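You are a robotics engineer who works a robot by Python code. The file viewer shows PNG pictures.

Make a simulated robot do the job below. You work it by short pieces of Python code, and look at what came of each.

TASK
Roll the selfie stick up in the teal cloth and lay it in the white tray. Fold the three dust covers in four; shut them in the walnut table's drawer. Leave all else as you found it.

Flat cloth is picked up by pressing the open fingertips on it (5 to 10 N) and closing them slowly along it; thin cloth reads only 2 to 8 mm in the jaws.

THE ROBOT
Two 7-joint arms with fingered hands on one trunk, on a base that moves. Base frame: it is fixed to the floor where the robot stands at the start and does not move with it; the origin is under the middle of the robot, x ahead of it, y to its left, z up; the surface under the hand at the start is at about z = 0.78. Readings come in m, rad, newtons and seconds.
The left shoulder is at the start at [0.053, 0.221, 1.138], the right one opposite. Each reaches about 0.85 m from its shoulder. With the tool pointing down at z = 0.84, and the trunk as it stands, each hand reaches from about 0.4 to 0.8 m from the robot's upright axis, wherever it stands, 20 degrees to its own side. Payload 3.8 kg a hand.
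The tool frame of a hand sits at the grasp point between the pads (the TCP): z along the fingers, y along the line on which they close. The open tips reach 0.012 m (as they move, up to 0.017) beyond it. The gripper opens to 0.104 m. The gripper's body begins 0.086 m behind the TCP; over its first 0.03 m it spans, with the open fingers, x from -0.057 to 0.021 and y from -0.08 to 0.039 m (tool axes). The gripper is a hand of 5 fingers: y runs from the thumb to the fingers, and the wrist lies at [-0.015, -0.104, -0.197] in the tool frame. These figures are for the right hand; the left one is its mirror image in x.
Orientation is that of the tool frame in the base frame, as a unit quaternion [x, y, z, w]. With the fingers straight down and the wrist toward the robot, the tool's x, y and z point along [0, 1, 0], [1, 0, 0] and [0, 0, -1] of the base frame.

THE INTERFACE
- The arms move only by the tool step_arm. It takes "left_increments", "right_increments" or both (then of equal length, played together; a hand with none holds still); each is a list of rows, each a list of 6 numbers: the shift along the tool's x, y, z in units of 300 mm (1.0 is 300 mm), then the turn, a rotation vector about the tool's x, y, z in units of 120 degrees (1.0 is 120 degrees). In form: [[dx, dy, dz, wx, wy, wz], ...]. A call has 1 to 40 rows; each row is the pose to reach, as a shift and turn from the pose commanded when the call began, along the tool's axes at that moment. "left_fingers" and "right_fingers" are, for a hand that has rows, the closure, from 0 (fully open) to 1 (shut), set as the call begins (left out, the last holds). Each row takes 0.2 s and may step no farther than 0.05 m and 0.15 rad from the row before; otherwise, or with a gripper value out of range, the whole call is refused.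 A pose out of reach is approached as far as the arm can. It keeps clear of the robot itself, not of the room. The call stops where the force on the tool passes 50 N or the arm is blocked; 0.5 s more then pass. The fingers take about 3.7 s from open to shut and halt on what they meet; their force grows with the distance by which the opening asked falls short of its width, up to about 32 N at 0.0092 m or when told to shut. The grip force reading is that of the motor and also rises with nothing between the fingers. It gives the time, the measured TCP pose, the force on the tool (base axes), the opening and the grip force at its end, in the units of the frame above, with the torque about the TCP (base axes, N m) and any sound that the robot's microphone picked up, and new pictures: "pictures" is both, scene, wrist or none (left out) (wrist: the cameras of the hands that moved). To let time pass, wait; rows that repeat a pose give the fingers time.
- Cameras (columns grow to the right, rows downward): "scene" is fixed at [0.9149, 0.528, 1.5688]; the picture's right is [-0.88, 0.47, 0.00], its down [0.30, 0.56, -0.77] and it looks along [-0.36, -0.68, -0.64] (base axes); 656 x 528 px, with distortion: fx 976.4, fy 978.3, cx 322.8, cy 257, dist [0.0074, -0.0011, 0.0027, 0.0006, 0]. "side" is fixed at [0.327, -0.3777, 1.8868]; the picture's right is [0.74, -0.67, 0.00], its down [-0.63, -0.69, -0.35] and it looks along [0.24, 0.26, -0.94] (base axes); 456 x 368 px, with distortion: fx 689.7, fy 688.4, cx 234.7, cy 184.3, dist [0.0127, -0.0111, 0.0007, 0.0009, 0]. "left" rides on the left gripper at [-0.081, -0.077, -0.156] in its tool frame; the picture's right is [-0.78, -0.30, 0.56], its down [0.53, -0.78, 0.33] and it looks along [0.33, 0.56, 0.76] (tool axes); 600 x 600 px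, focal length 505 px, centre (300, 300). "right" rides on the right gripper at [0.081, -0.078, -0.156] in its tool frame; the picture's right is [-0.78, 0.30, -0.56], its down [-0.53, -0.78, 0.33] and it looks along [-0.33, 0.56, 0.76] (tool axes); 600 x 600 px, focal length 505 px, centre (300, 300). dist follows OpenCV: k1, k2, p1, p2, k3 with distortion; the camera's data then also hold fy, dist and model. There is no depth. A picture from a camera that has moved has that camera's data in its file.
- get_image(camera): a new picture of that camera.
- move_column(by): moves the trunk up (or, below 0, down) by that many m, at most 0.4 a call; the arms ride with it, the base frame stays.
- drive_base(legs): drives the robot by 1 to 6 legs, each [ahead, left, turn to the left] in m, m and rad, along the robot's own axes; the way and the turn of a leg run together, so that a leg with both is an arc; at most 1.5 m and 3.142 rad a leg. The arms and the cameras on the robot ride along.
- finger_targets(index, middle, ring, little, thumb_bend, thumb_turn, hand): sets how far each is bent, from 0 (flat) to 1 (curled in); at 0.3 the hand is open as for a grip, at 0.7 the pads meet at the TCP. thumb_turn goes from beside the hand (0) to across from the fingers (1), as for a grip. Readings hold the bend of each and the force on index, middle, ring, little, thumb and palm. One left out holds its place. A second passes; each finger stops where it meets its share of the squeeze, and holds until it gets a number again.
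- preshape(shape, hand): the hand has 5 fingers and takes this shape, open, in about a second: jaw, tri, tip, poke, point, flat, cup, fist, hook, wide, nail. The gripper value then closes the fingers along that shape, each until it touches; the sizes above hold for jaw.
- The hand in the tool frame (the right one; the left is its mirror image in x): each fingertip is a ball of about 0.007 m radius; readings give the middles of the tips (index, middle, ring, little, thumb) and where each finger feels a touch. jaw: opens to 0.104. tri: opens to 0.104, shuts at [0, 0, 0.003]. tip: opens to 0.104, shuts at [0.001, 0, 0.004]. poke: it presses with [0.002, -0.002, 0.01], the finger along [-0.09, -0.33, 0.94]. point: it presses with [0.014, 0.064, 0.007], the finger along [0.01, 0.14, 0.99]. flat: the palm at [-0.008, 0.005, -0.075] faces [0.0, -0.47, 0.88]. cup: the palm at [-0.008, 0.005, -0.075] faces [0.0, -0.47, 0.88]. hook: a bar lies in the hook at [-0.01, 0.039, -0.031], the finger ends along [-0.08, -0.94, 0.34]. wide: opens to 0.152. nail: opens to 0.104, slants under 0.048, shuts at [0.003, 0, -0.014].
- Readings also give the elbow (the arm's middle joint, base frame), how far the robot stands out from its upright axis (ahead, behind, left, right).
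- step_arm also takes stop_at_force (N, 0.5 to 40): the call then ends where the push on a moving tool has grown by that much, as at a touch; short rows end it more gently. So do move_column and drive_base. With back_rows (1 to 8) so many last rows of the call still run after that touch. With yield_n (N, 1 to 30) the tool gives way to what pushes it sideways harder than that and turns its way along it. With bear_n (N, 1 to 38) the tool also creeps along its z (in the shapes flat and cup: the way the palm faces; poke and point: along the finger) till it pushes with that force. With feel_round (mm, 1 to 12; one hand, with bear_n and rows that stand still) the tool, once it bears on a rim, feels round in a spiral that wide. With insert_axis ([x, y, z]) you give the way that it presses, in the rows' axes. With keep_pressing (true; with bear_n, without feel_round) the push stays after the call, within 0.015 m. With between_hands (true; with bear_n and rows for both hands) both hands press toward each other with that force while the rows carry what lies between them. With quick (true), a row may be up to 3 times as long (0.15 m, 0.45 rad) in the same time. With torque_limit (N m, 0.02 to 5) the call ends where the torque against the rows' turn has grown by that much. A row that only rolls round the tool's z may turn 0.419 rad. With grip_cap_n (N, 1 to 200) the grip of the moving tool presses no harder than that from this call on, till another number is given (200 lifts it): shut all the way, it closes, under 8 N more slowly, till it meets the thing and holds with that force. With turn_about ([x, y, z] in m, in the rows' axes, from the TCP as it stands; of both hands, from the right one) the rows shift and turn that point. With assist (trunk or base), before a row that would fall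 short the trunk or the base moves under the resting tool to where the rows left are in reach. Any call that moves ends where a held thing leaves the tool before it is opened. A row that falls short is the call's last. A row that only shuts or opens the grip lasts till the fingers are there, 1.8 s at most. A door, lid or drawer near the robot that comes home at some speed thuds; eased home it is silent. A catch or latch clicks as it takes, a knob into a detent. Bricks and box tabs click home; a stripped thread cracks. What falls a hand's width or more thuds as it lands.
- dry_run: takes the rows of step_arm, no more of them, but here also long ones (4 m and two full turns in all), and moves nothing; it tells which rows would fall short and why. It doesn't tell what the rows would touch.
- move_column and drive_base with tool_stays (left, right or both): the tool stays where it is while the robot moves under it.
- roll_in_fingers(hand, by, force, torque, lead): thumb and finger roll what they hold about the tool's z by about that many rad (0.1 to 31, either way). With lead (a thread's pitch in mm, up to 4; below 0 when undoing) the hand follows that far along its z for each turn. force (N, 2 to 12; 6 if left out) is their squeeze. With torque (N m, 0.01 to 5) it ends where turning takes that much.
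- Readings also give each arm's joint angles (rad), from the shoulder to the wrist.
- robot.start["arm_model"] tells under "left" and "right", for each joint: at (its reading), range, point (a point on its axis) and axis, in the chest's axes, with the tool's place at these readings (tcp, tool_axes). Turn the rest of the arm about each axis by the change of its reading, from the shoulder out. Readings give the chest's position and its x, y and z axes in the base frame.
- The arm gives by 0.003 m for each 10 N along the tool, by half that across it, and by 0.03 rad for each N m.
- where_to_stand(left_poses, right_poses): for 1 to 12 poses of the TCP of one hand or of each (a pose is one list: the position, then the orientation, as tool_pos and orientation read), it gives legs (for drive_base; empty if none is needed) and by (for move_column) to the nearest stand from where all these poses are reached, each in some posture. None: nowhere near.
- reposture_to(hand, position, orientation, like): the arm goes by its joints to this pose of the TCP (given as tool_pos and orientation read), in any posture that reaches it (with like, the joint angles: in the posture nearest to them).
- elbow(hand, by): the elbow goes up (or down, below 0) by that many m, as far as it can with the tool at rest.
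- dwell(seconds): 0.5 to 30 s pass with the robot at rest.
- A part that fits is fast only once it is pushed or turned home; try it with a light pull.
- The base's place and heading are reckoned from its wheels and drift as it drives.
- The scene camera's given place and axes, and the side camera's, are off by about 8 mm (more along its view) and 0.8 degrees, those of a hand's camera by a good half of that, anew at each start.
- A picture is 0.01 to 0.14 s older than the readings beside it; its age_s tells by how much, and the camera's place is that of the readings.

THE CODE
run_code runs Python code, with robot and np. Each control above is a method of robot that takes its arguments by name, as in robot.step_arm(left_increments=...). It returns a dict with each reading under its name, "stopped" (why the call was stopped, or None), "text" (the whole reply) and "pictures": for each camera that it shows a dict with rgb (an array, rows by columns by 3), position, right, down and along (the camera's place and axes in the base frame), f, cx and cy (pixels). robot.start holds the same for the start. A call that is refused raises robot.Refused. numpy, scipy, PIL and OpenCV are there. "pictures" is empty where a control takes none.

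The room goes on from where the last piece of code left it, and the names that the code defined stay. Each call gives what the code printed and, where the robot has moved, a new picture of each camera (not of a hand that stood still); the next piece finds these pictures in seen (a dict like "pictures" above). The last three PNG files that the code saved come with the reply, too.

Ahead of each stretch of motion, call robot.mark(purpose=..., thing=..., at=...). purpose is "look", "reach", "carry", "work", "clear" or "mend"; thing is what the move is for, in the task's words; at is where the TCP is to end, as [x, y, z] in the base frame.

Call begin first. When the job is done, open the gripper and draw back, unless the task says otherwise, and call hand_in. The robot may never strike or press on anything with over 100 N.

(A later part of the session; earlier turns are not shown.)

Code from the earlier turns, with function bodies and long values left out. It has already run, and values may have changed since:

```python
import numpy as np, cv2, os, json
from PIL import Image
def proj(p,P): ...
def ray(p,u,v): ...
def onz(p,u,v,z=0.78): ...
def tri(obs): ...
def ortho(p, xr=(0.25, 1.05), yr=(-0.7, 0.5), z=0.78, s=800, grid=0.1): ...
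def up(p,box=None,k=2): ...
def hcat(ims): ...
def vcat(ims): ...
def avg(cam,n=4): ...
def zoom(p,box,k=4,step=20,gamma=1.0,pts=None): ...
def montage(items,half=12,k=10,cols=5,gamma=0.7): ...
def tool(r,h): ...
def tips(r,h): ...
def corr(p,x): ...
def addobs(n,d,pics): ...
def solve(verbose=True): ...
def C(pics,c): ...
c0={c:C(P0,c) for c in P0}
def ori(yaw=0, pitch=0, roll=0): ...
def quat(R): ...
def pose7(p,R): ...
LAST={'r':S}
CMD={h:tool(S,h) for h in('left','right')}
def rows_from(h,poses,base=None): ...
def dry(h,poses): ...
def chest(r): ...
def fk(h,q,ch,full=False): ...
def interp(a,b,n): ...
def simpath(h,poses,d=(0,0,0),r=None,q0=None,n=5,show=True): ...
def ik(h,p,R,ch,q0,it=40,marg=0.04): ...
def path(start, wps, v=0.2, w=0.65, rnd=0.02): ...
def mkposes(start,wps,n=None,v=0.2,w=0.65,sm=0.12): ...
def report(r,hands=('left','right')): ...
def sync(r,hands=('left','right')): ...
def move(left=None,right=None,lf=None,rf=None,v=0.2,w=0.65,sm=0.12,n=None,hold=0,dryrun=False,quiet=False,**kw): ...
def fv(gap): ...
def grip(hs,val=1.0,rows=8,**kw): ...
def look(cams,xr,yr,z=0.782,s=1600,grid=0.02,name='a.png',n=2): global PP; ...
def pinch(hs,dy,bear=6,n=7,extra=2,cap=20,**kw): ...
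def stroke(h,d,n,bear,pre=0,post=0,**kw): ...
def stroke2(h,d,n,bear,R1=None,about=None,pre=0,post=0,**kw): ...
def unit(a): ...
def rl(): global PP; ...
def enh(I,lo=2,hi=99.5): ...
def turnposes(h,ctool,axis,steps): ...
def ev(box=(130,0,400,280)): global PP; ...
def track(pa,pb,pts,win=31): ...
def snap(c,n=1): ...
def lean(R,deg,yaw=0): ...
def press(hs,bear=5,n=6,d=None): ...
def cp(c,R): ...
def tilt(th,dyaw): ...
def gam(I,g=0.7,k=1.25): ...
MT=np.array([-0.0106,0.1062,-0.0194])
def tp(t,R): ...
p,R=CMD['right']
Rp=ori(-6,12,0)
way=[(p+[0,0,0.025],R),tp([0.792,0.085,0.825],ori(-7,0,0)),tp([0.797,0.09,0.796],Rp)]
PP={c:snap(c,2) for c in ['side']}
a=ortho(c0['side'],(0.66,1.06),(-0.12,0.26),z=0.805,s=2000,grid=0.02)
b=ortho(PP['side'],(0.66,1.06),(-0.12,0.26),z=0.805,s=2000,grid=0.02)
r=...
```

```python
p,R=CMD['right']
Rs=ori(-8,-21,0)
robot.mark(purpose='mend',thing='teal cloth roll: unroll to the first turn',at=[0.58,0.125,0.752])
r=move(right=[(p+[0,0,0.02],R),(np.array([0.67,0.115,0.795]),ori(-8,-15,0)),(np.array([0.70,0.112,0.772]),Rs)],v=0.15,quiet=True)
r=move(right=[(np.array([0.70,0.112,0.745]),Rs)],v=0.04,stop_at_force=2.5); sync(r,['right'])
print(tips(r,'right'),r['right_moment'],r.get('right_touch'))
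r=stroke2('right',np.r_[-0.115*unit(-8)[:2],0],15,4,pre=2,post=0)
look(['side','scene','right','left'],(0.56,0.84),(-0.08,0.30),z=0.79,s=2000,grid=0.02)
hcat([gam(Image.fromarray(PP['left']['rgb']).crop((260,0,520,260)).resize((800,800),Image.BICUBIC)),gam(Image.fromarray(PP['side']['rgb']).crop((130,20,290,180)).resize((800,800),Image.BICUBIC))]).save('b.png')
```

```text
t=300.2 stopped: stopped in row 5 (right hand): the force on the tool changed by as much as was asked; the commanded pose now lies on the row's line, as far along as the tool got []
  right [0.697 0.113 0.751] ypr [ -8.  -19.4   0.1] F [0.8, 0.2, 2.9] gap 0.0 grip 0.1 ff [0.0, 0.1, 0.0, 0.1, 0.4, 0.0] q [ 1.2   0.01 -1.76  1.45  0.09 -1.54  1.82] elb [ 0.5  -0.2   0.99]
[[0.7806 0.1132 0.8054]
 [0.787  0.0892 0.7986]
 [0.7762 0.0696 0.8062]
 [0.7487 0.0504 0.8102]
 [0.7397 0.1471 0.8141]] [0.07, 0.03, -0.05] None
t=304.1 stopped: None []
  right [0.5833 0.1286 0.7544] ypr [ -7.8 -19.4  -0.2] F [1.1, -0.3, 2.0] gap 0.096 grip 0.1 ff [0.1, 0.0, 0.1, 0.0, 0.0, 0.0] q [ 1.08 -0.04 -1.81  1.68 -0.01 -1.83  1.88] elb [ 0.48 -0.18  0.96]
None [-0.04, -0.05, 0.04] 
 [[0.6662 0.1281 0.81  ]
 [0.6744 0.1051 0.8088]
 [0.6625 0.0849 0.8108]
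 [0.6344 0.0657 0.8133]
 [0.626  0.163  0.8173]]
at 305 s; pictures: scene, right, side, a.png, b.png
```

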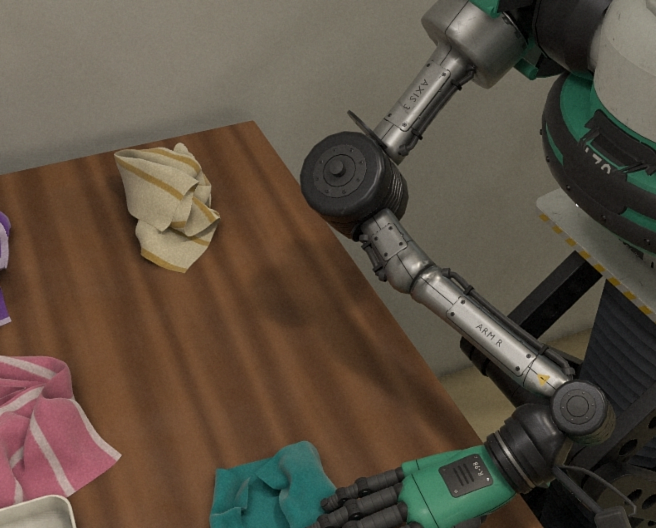

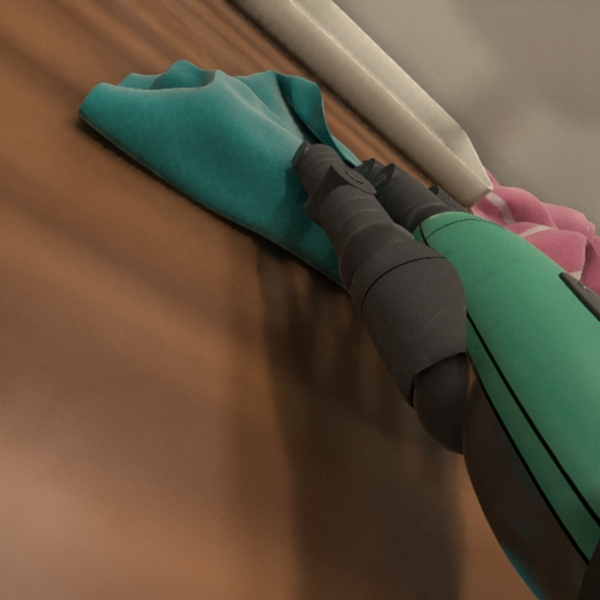

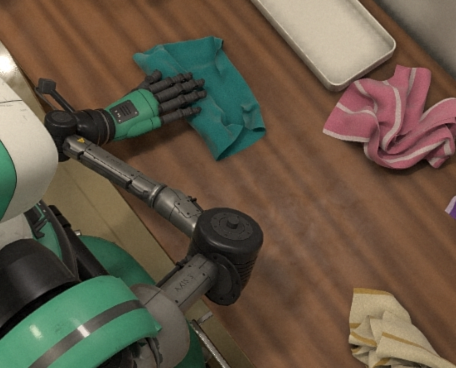

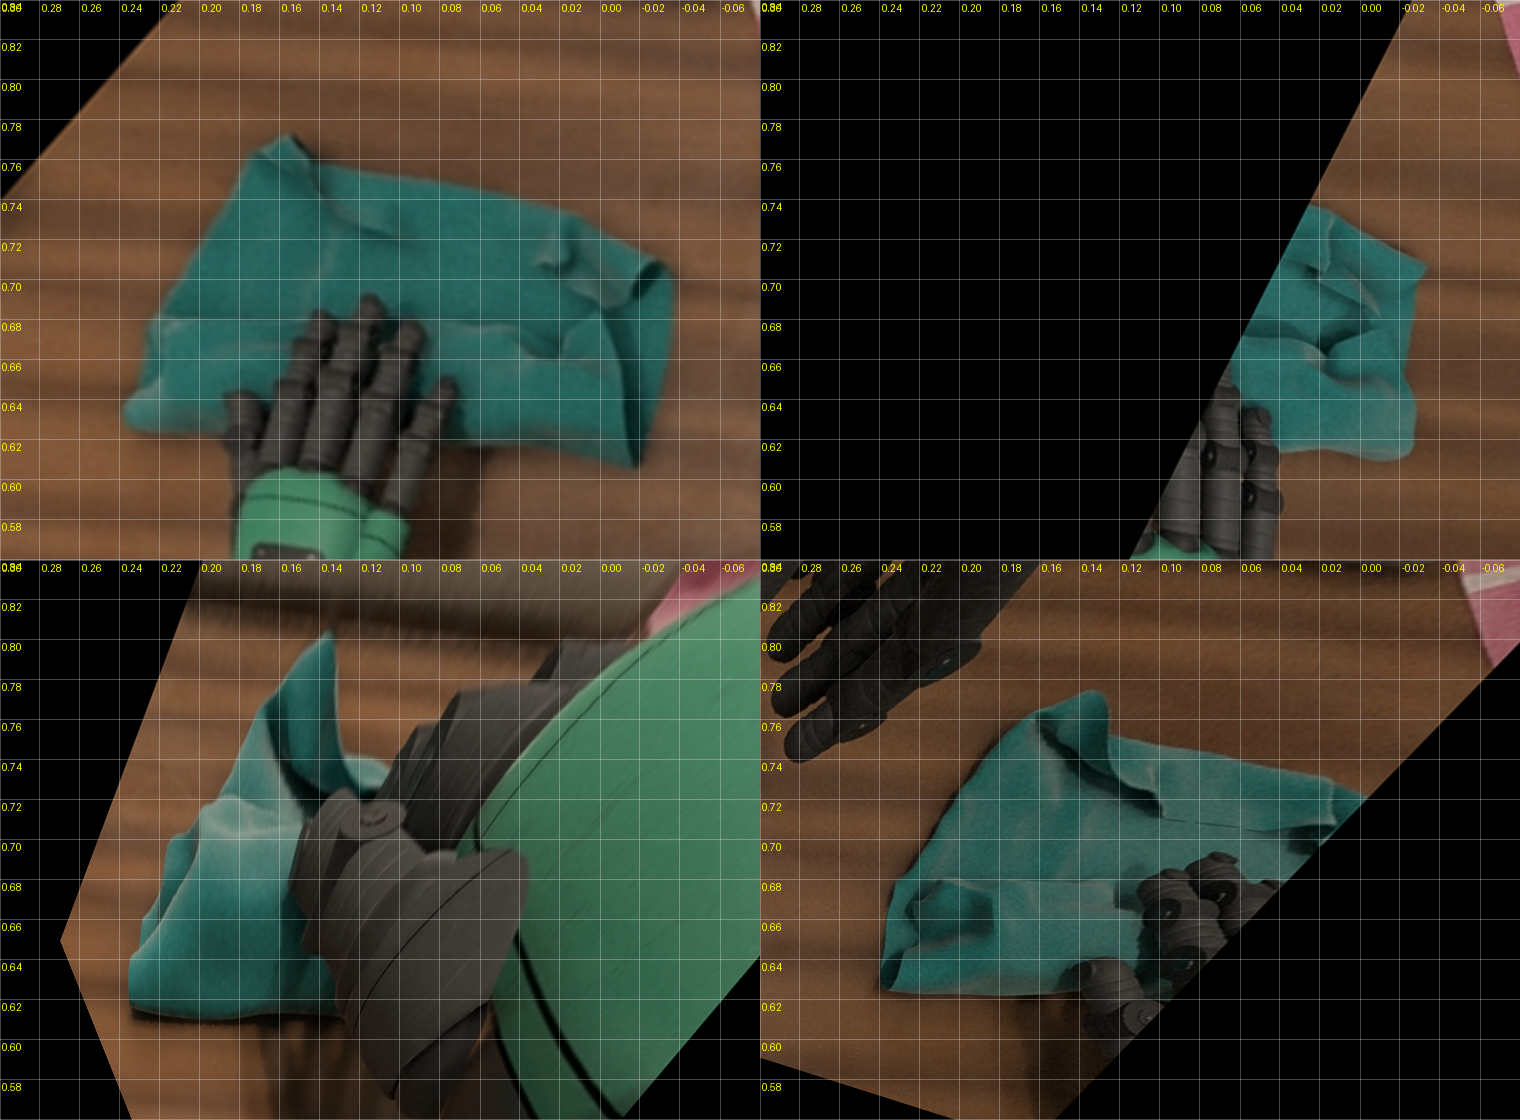

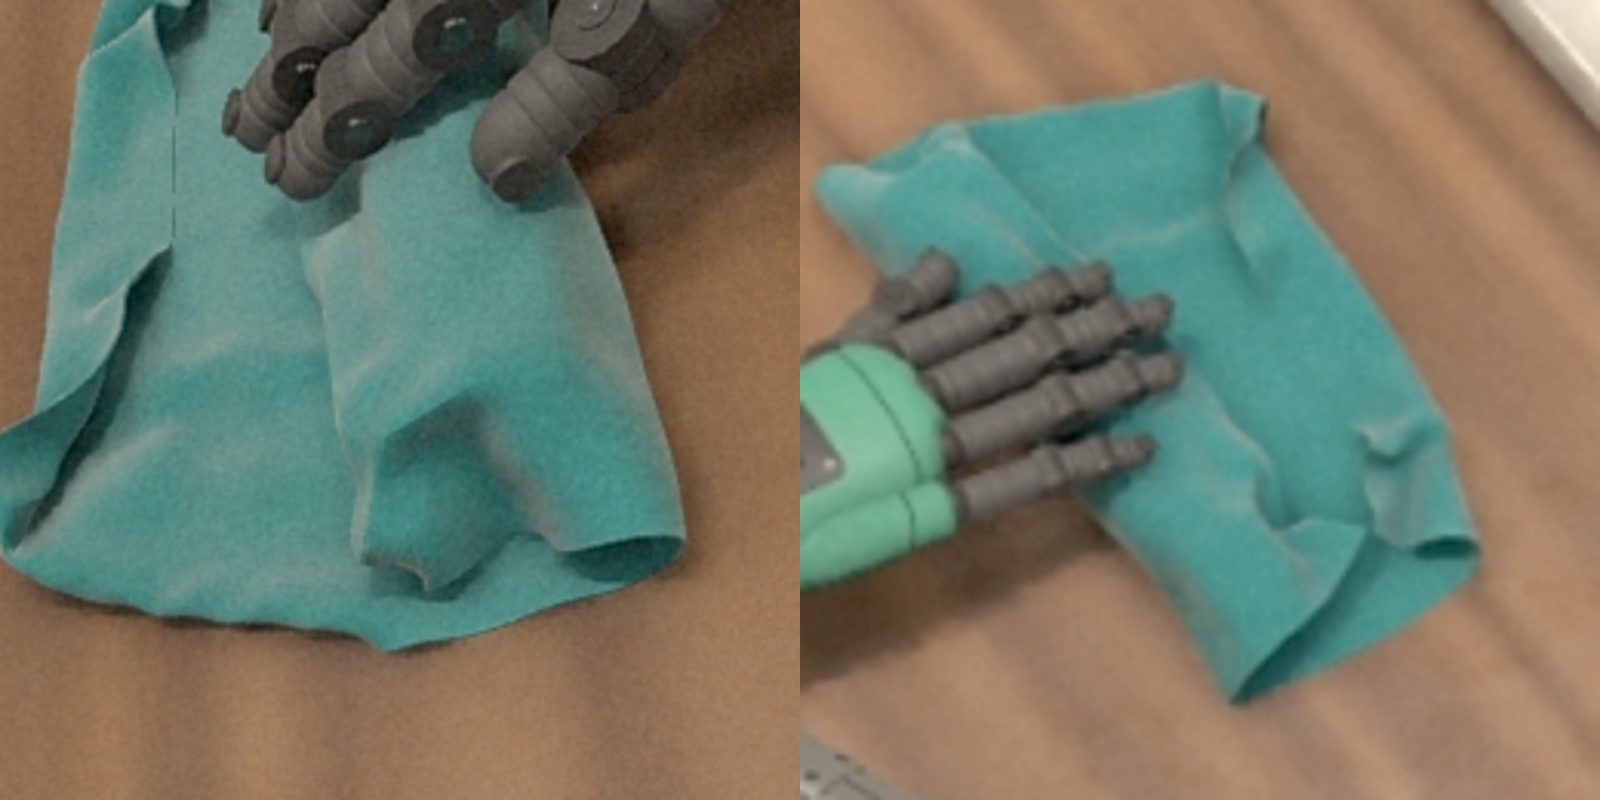

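```python
p,R=CMD['right']
Rp=ori(-10,3,0)
robot.mark(purpose='work',thing='teal cloth: smooth the far hem flat',at=[float(x) for x in tp([0.787,0.06,0.787],Rp)[0]])
r=move(right=[(p+[0,0,0.022],R),tp([0.71,0.08,0.83],ori(-10,-3,0)),tp([0.720,0.072,0.803],Rp)],v=0.12,quiet=True)
r=move(right=[tp([0.720,0.072,0.783],Rp)],v=0.04,stop_at_force=1.5); sync(r,['right'])
t=tips(r,'right')[1]; print(t)
if t[2]<0.796:
    r=move(right=[tp([0.724,0.071,t[2]-0.003],Rp),tp([0.785,0.06,t[2]-0.003],Rp)],v=0.05,sm=0.05)
    print(tips(r,'right'))
look(['side','scene','right','left'],(0.56,0.84),(-0.08,0.30),z=0.785,s=2000,grid=0.02)
```

```text
t=307.9 stopped: stopped in row 5 (right hand): the force on the tool changed by as much as was asked; the commanded pose now lies on the row's line, as far along as the tool got []
  right [0.6173 0.1011 0.7734] ypr [-10.4   2.8   0.2] F [0.4, 0.0, 0.2] gap 0.0 grip 0.0 ff [0.0, 0.0, 0.0, 0.0, 0.0, 0.0] q [ 1.08  0.11 -1.48  1.7   0.34 -1.72  1.64] elb [ 0.48 -0.23  0.96]
[0.7203 0.071  0.7882]
t=310.0 stopped: None []
  right [0.6807 0.0899 0.7727] ypr [-9.7  2.5 -0.1] F [-1.1, -0.1, 3.3] gap 0.0 grip 0.1 ff [0.0, 0.0, 0.1, 0.0, 0.0, 0.0] q [ 1.12  0.11 -1.42  1.54  0.36 -1.59  1.51] elb [ 0.49 -0.22  0.98]
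[[0.7783 0.0853 0.7921]
 [0.784  0.0612 0.7881]
 [0.7724 0.0424 0.7918]
 [0.7471 0.0223 0.8052]
 [0.745  0.1193 0.8171]]
at 310 s; pictures: scene, right, side, a.png
```

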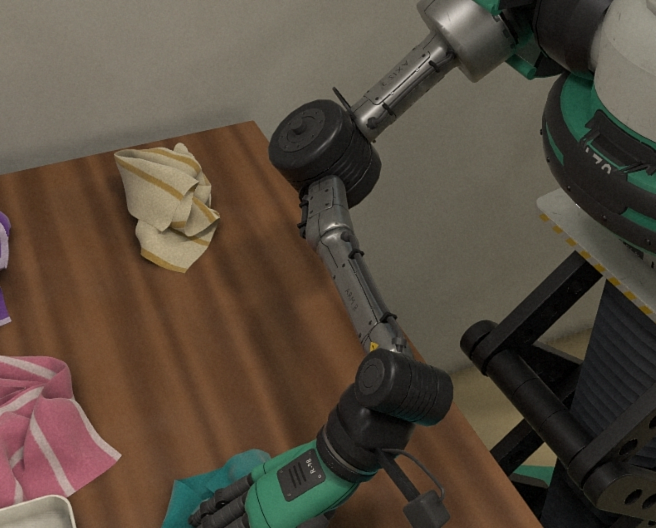

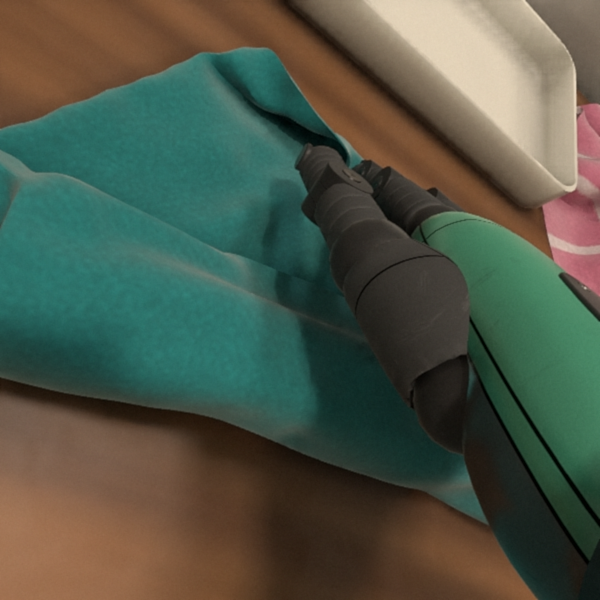

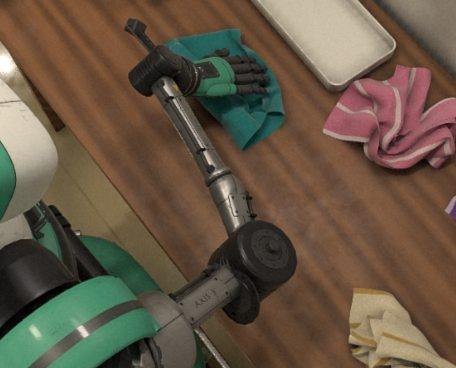

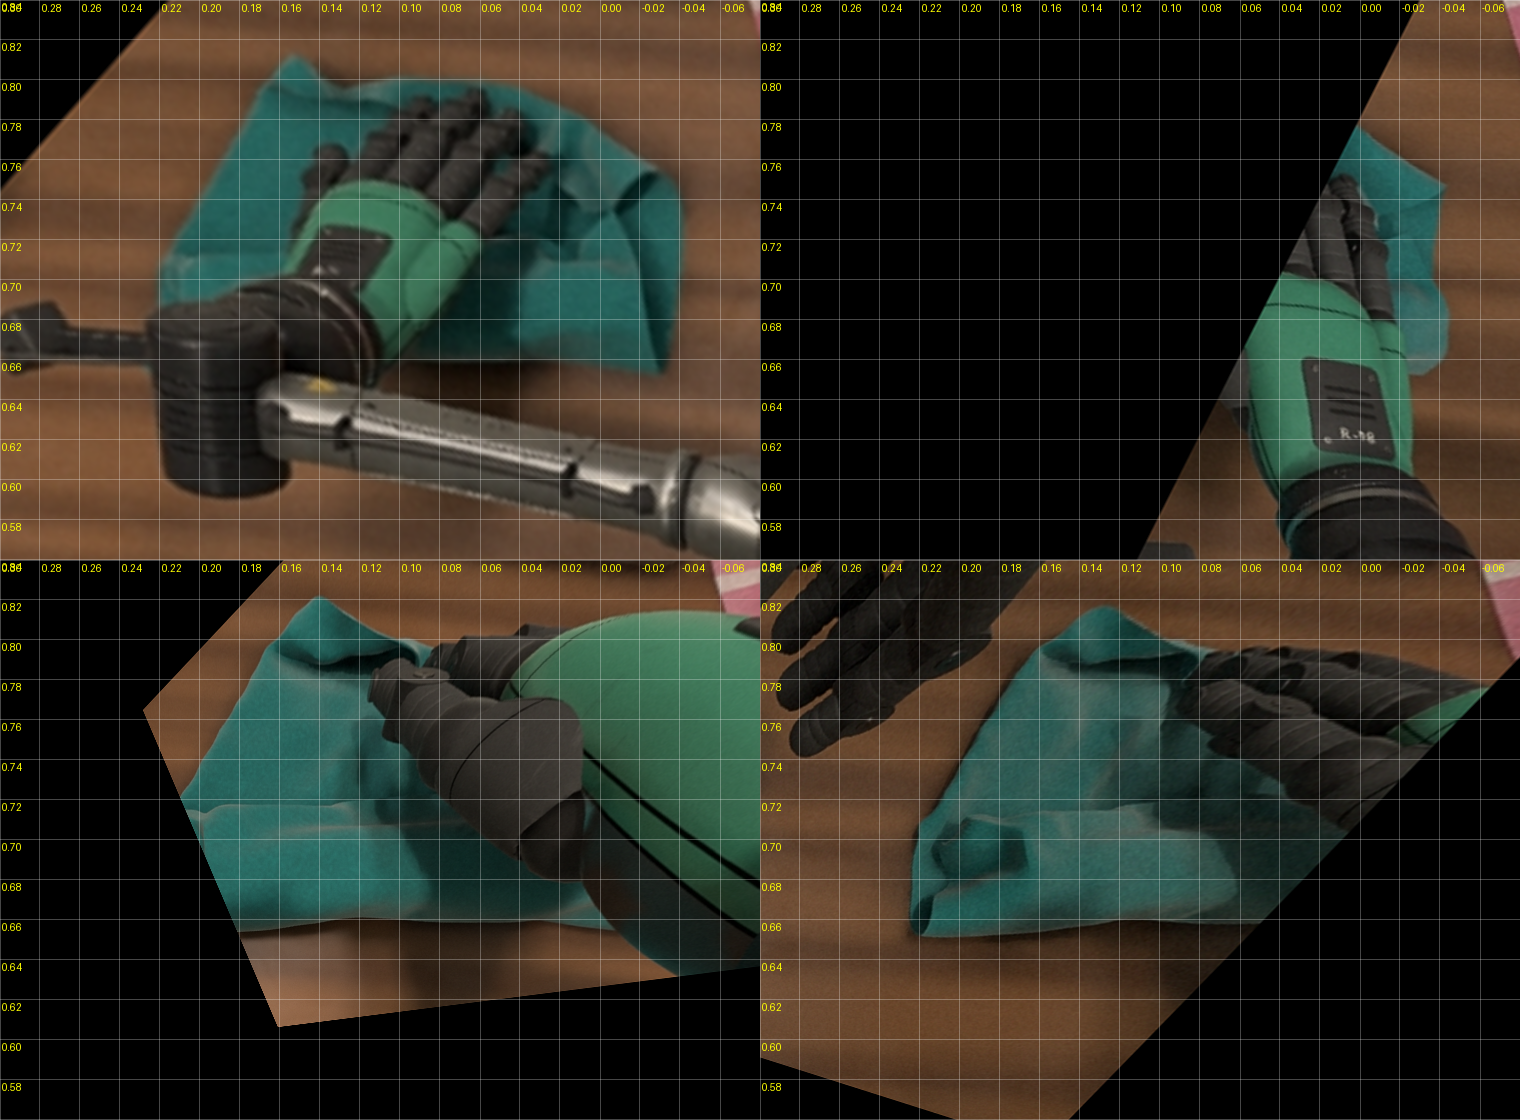

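```python
p,R=CMD['right']
robot.mark(purpose='reach',thing='selfie stick under the inner flap',at=[0.687,0.115,0.80])
r=move(right=[(p+[0,0,0.02],R),(np.array([0.687,0.11,0.845]),ori(-4,0,0))],v=0.15,quiet=True)
r=robot.preshape(shape='jaw',hand='right'); LAST['r']=r; print(r['stopped']); print(tips(r,'right'))
look(['side','scene','right','left'],(0.60,0.86),(-0.08,0.30),z=0.79,s=2000,grid=0.02)
hcat([gam(Image.fromarray(PP['left']['rgb']).crop((220,0,480,260)).resize((800,800),Image.BICUBIC)),gam(Image.fromarray(PP['right']['rgb']).resize((800,800),Image.BICUBIC))]).save('b.png')
```

```text
None
[[0.7463 0.1126 0.8427]
 [0.7457 0.0955 0.8401]
 [0.7503 0.0773 0.8461]
 [0.7422 0.0632 0.8643]
 [0.6356 0.123  0.8409]]
at 313 s; pictures: scene, right, side, a.png, b.png
```

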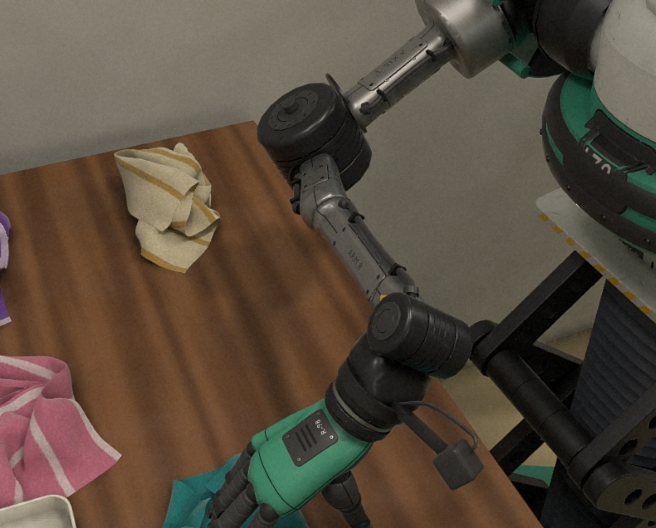

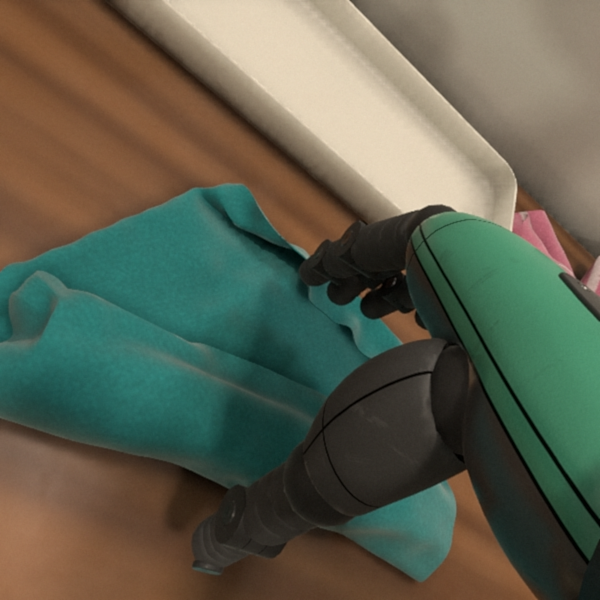

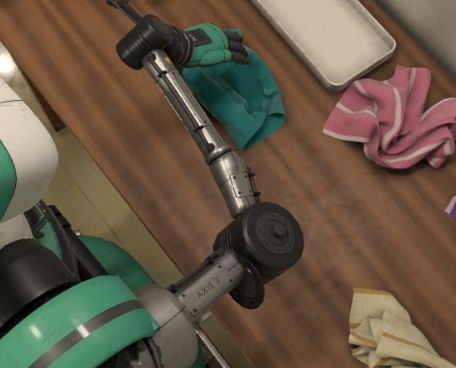

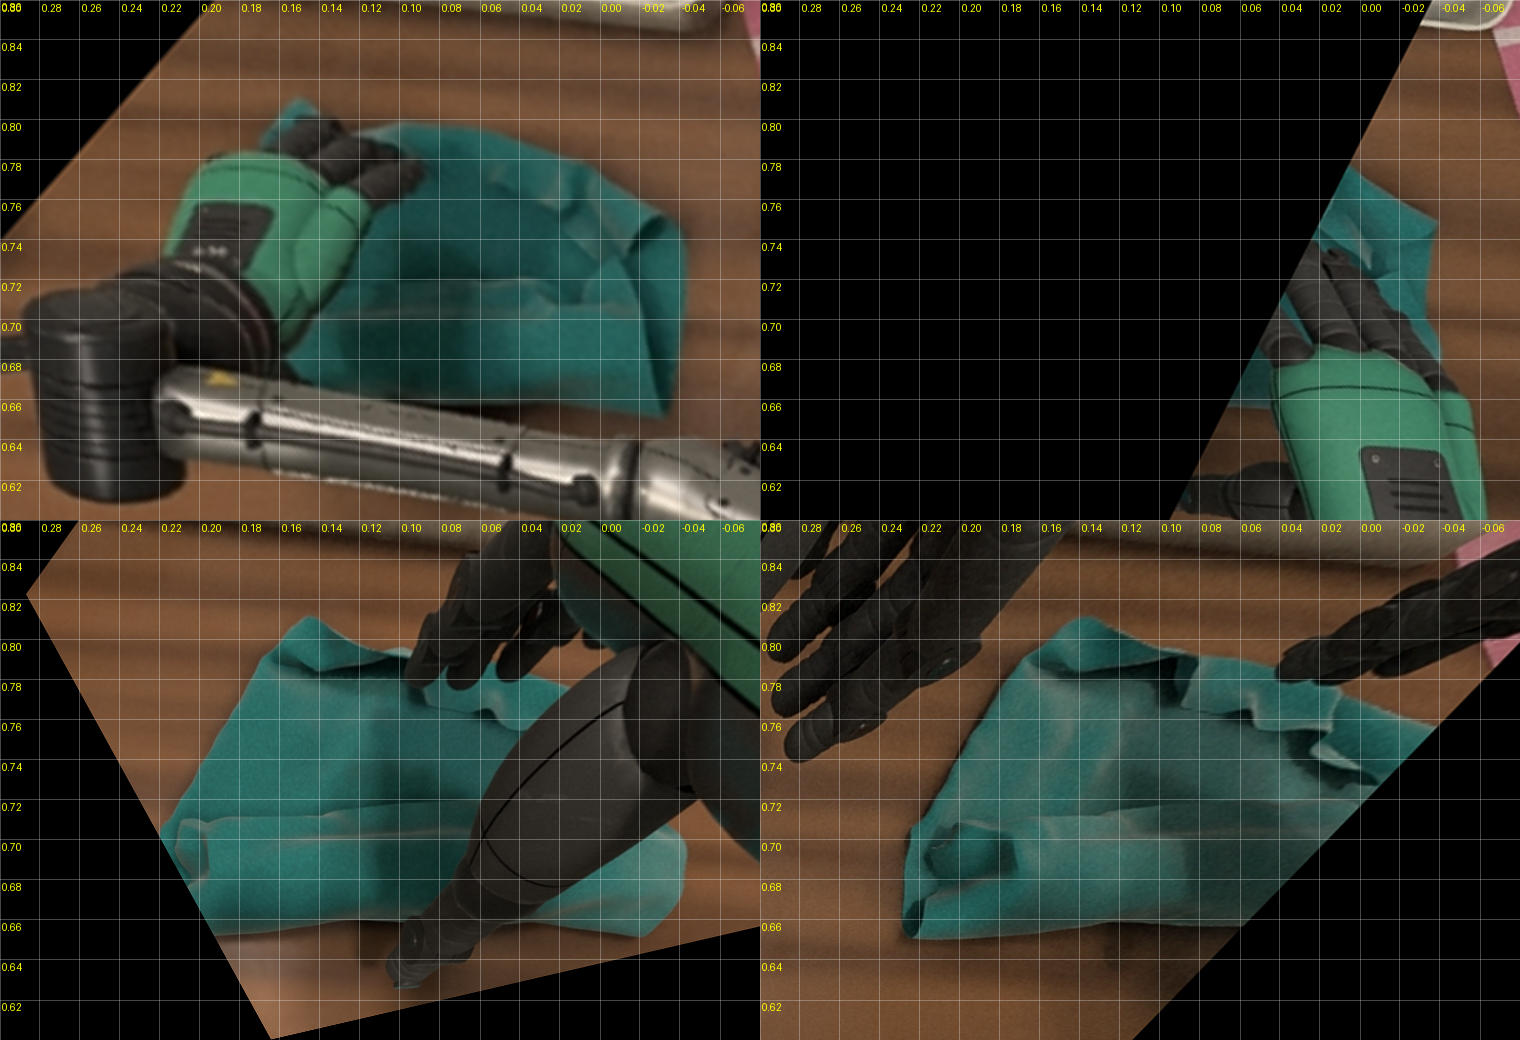

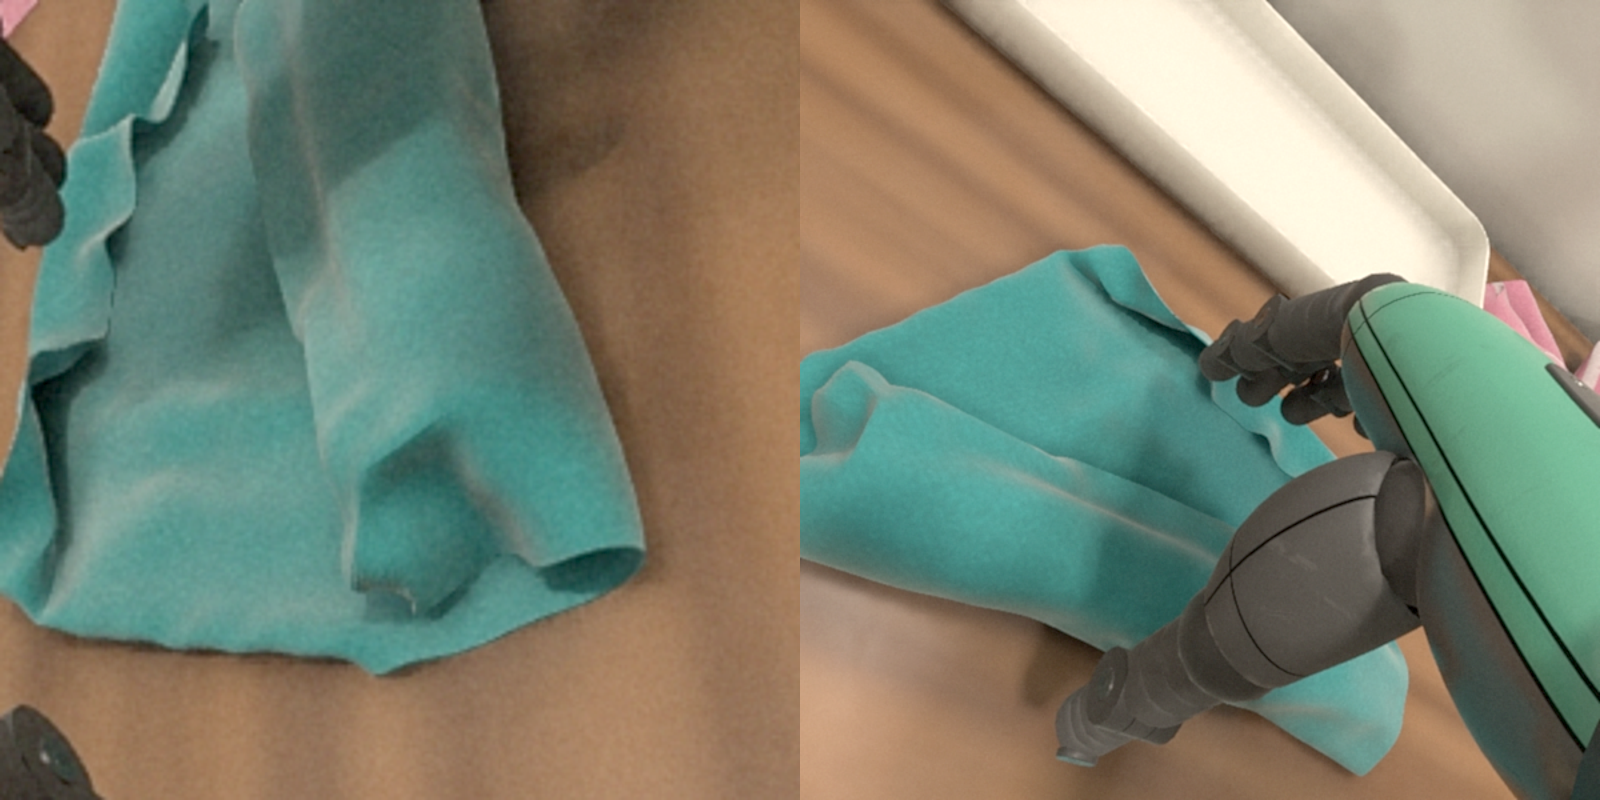

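```python
R=ori(-3,0,0)
r=move(right=[(np.array([0.678,0.115,0.828]),R)],rf=fv(0.044),v=0.05,n=8,quiet=True)
r=move(right=[(np.array([0.678,0.115,0.799]),R)],v=0.04,stop_at_force=4); 
print(tips(r,'right'),r['right_moment'])
if r['stopped']: sync(r,['right'])
else:
    r=grip(['right'],1.0,rows=7,grip_cap_n=18); print(tips(r,'right'),r.get('right_touch'))
look(['side','scene','right','left'],(0.60,0.86),(-0.08,0.30),z=0.79,s=2000,grid=0.02)
hcat([gam(Image.fromarray(PP['left']['rgb']).crop((220,0,480,260)).resize((800,800),Image.BICUBIC)),gam(Image.fromarray(PP['right']['rgb']).resize((800,800),Image.BICUBIC))]).save('b.png')
```

```text
t=316.2 stopped: None []
  right [0.6775 0.1152 0.7983] ypr [-2.9  0.1  0.1] F [0.4, -0.2, -0.1] gap 0.0429 grip 0.1 ff [0.0, 0.0, 0.0, 0.0, 0.1, 0.0] q [ 1.17  0.08 -1.44  1.57  0.38 -1.57  1.45] elb [ 0.5  -0.22  0.99]
[[0.7065 0.1198 0.7942]
 [0.7066 0.1026 0.7936]
 [0.7063 0.0865 0.7984]
 [0.7074 0.0703 0.81  ]
 [0.6474 0.1157 0.7953]] [0.04, 0.04, 0.02]
t=319.1 stopped: None []
  right [0.6778 0.1154 0.7991] ypr [-2.9  0.1  0.1] F [0.9, 0.6, 1.6] gap 0.0157 grip 18.2 ff [0.2, 0.0, 0.1, 0.0, 1.2, 0.0] q [ 1.17  0.08 -1.44  1.57  0.38 -1.57  1.45] elb [ 0.5  -0.22  0.99]
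[[0.6943 0.1209 0.7942]
 [0.6898 0.1038 0.794 ]
 [0.6867 0.0872 0.7978]
 [0.6843 0.0718 0.8108]
 [0.6497 0.1184 0.7948]] [None, None, None, None, [0.0005, -0.0215, 0.0041]]
at 319 s; pictures: scene, right, side, a.png, b.png
```

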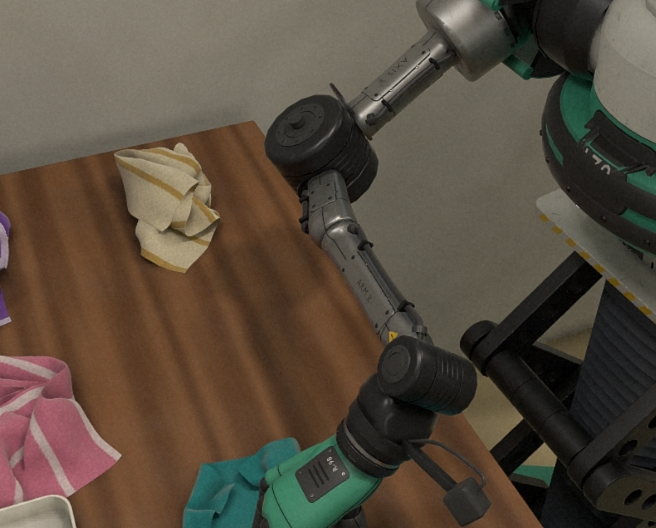

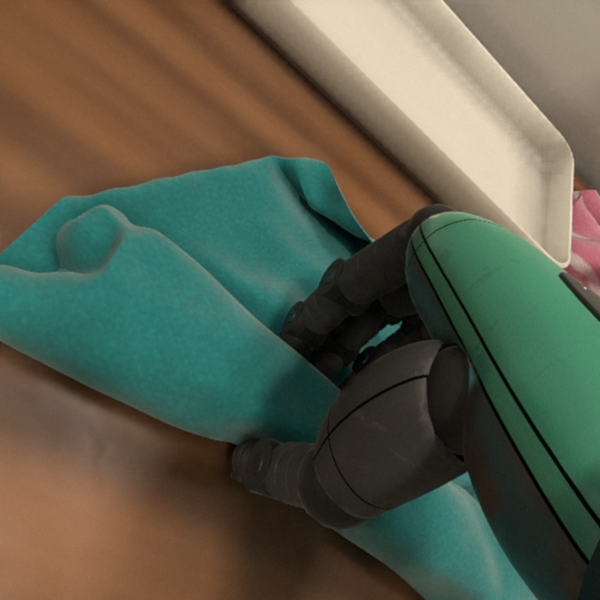

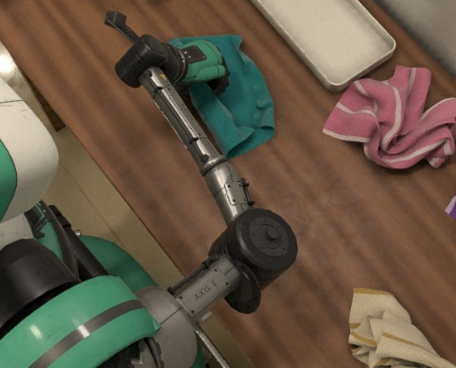

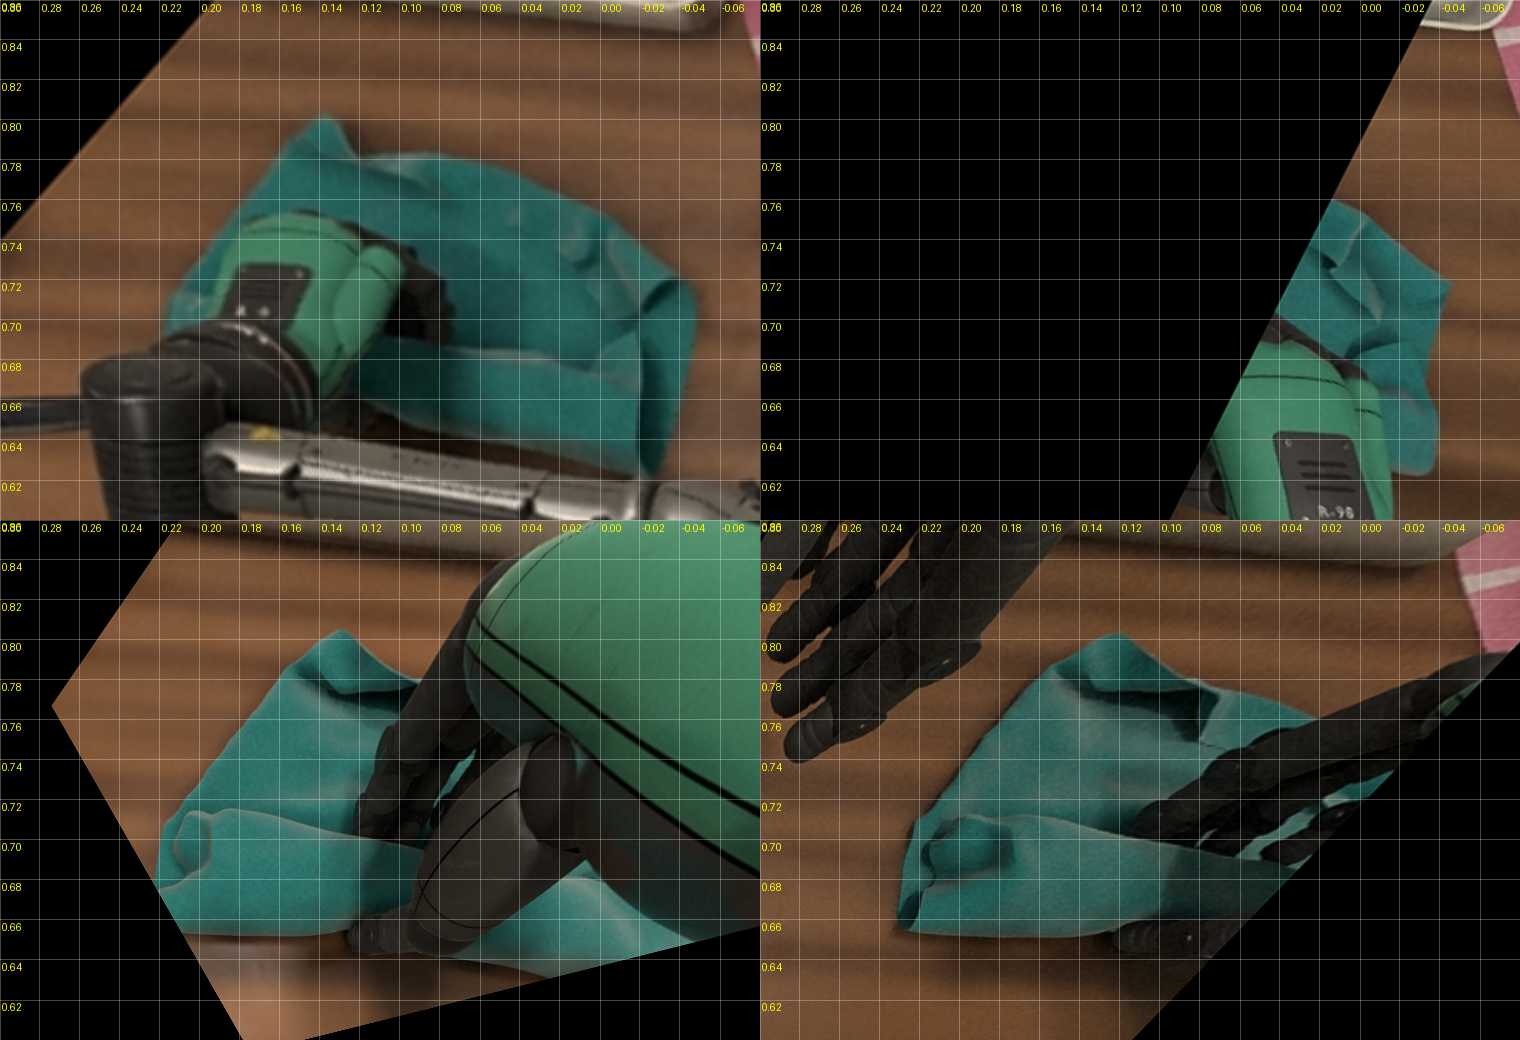

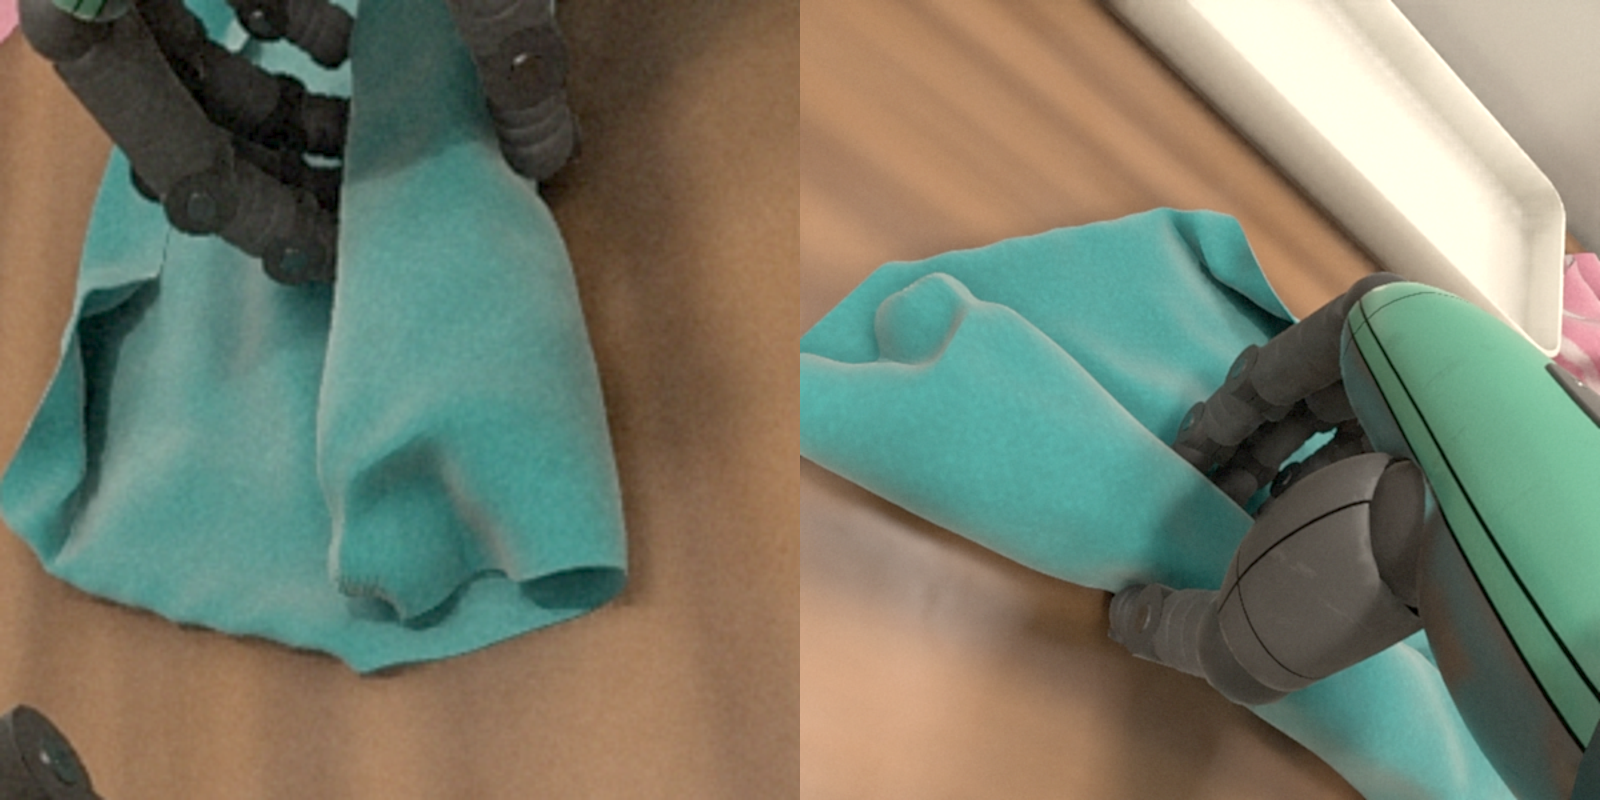

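```python
p,R=CMD['right']
robot.mark(purpose='work',thing='teal cloth: tuck the flap under the selfie stick',at=[0.64,0.115,0.80])
cl=R.T@(np.array([0.671,0.115,0.795])-p)
def sp(c,R): return (np.array(c,float)-R@cl,R)
way=[sp([0.668,0.115,0.812],R),sp([0.645,0.117,0.819],ori(5,0,0)),sp([0.620,0.118,0.817],ori(10,0,0))]
print(dry('right',way+[sp([0.634,0.118,0.797],ori(10,10,0))]).split('fingertips')[0])
r=move(right=way,v=0.06); print(tips(r,'right'),r['right_moment'])
look(['side','scene','right','left'],(0.56,0.82),(-0.08,0.30),z=0.80,s=2000,grid=0.02)
hcat([gam(Image.fromarray(PP['left']['rgb']).crop((260,0,520,260)).resize((800,800),Image.BICUBIC)),gam(Image.fromarray(PP['scene']['rgb']).crop((160,368,400,528)).resize((1200,800),Image.BICUBIC))]).save('b.png')
```

```text
every row is in reach
right 
t=321.1 stopped: None []
  right [0.6263 0.1192 0.82  ] ypr [10.2  0.2  0.1] F [0.2, 0.1, -1.4] gap 0.0128 grip 17.8 ff [0.4, 0.2, 0.1, 0.1, 1.6, 0.0] q [ 1.18  0.17 -1.46  1.8   0.42 -1.57  1.35] elb [ 0.5  -0.24  0.99]
[[0.6404 0.1278 0.8153]
 [0.6414 0.1108 0.8136]
 [0.6413 0.0938 0.8187]
 [0.6398 0.0773 0.8325]
 [0.5969 0.1172 0.8157]] [0.03, 0.01, -0.01]
at 322 s; pictures: scene, right, side, a.png, b.png
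```

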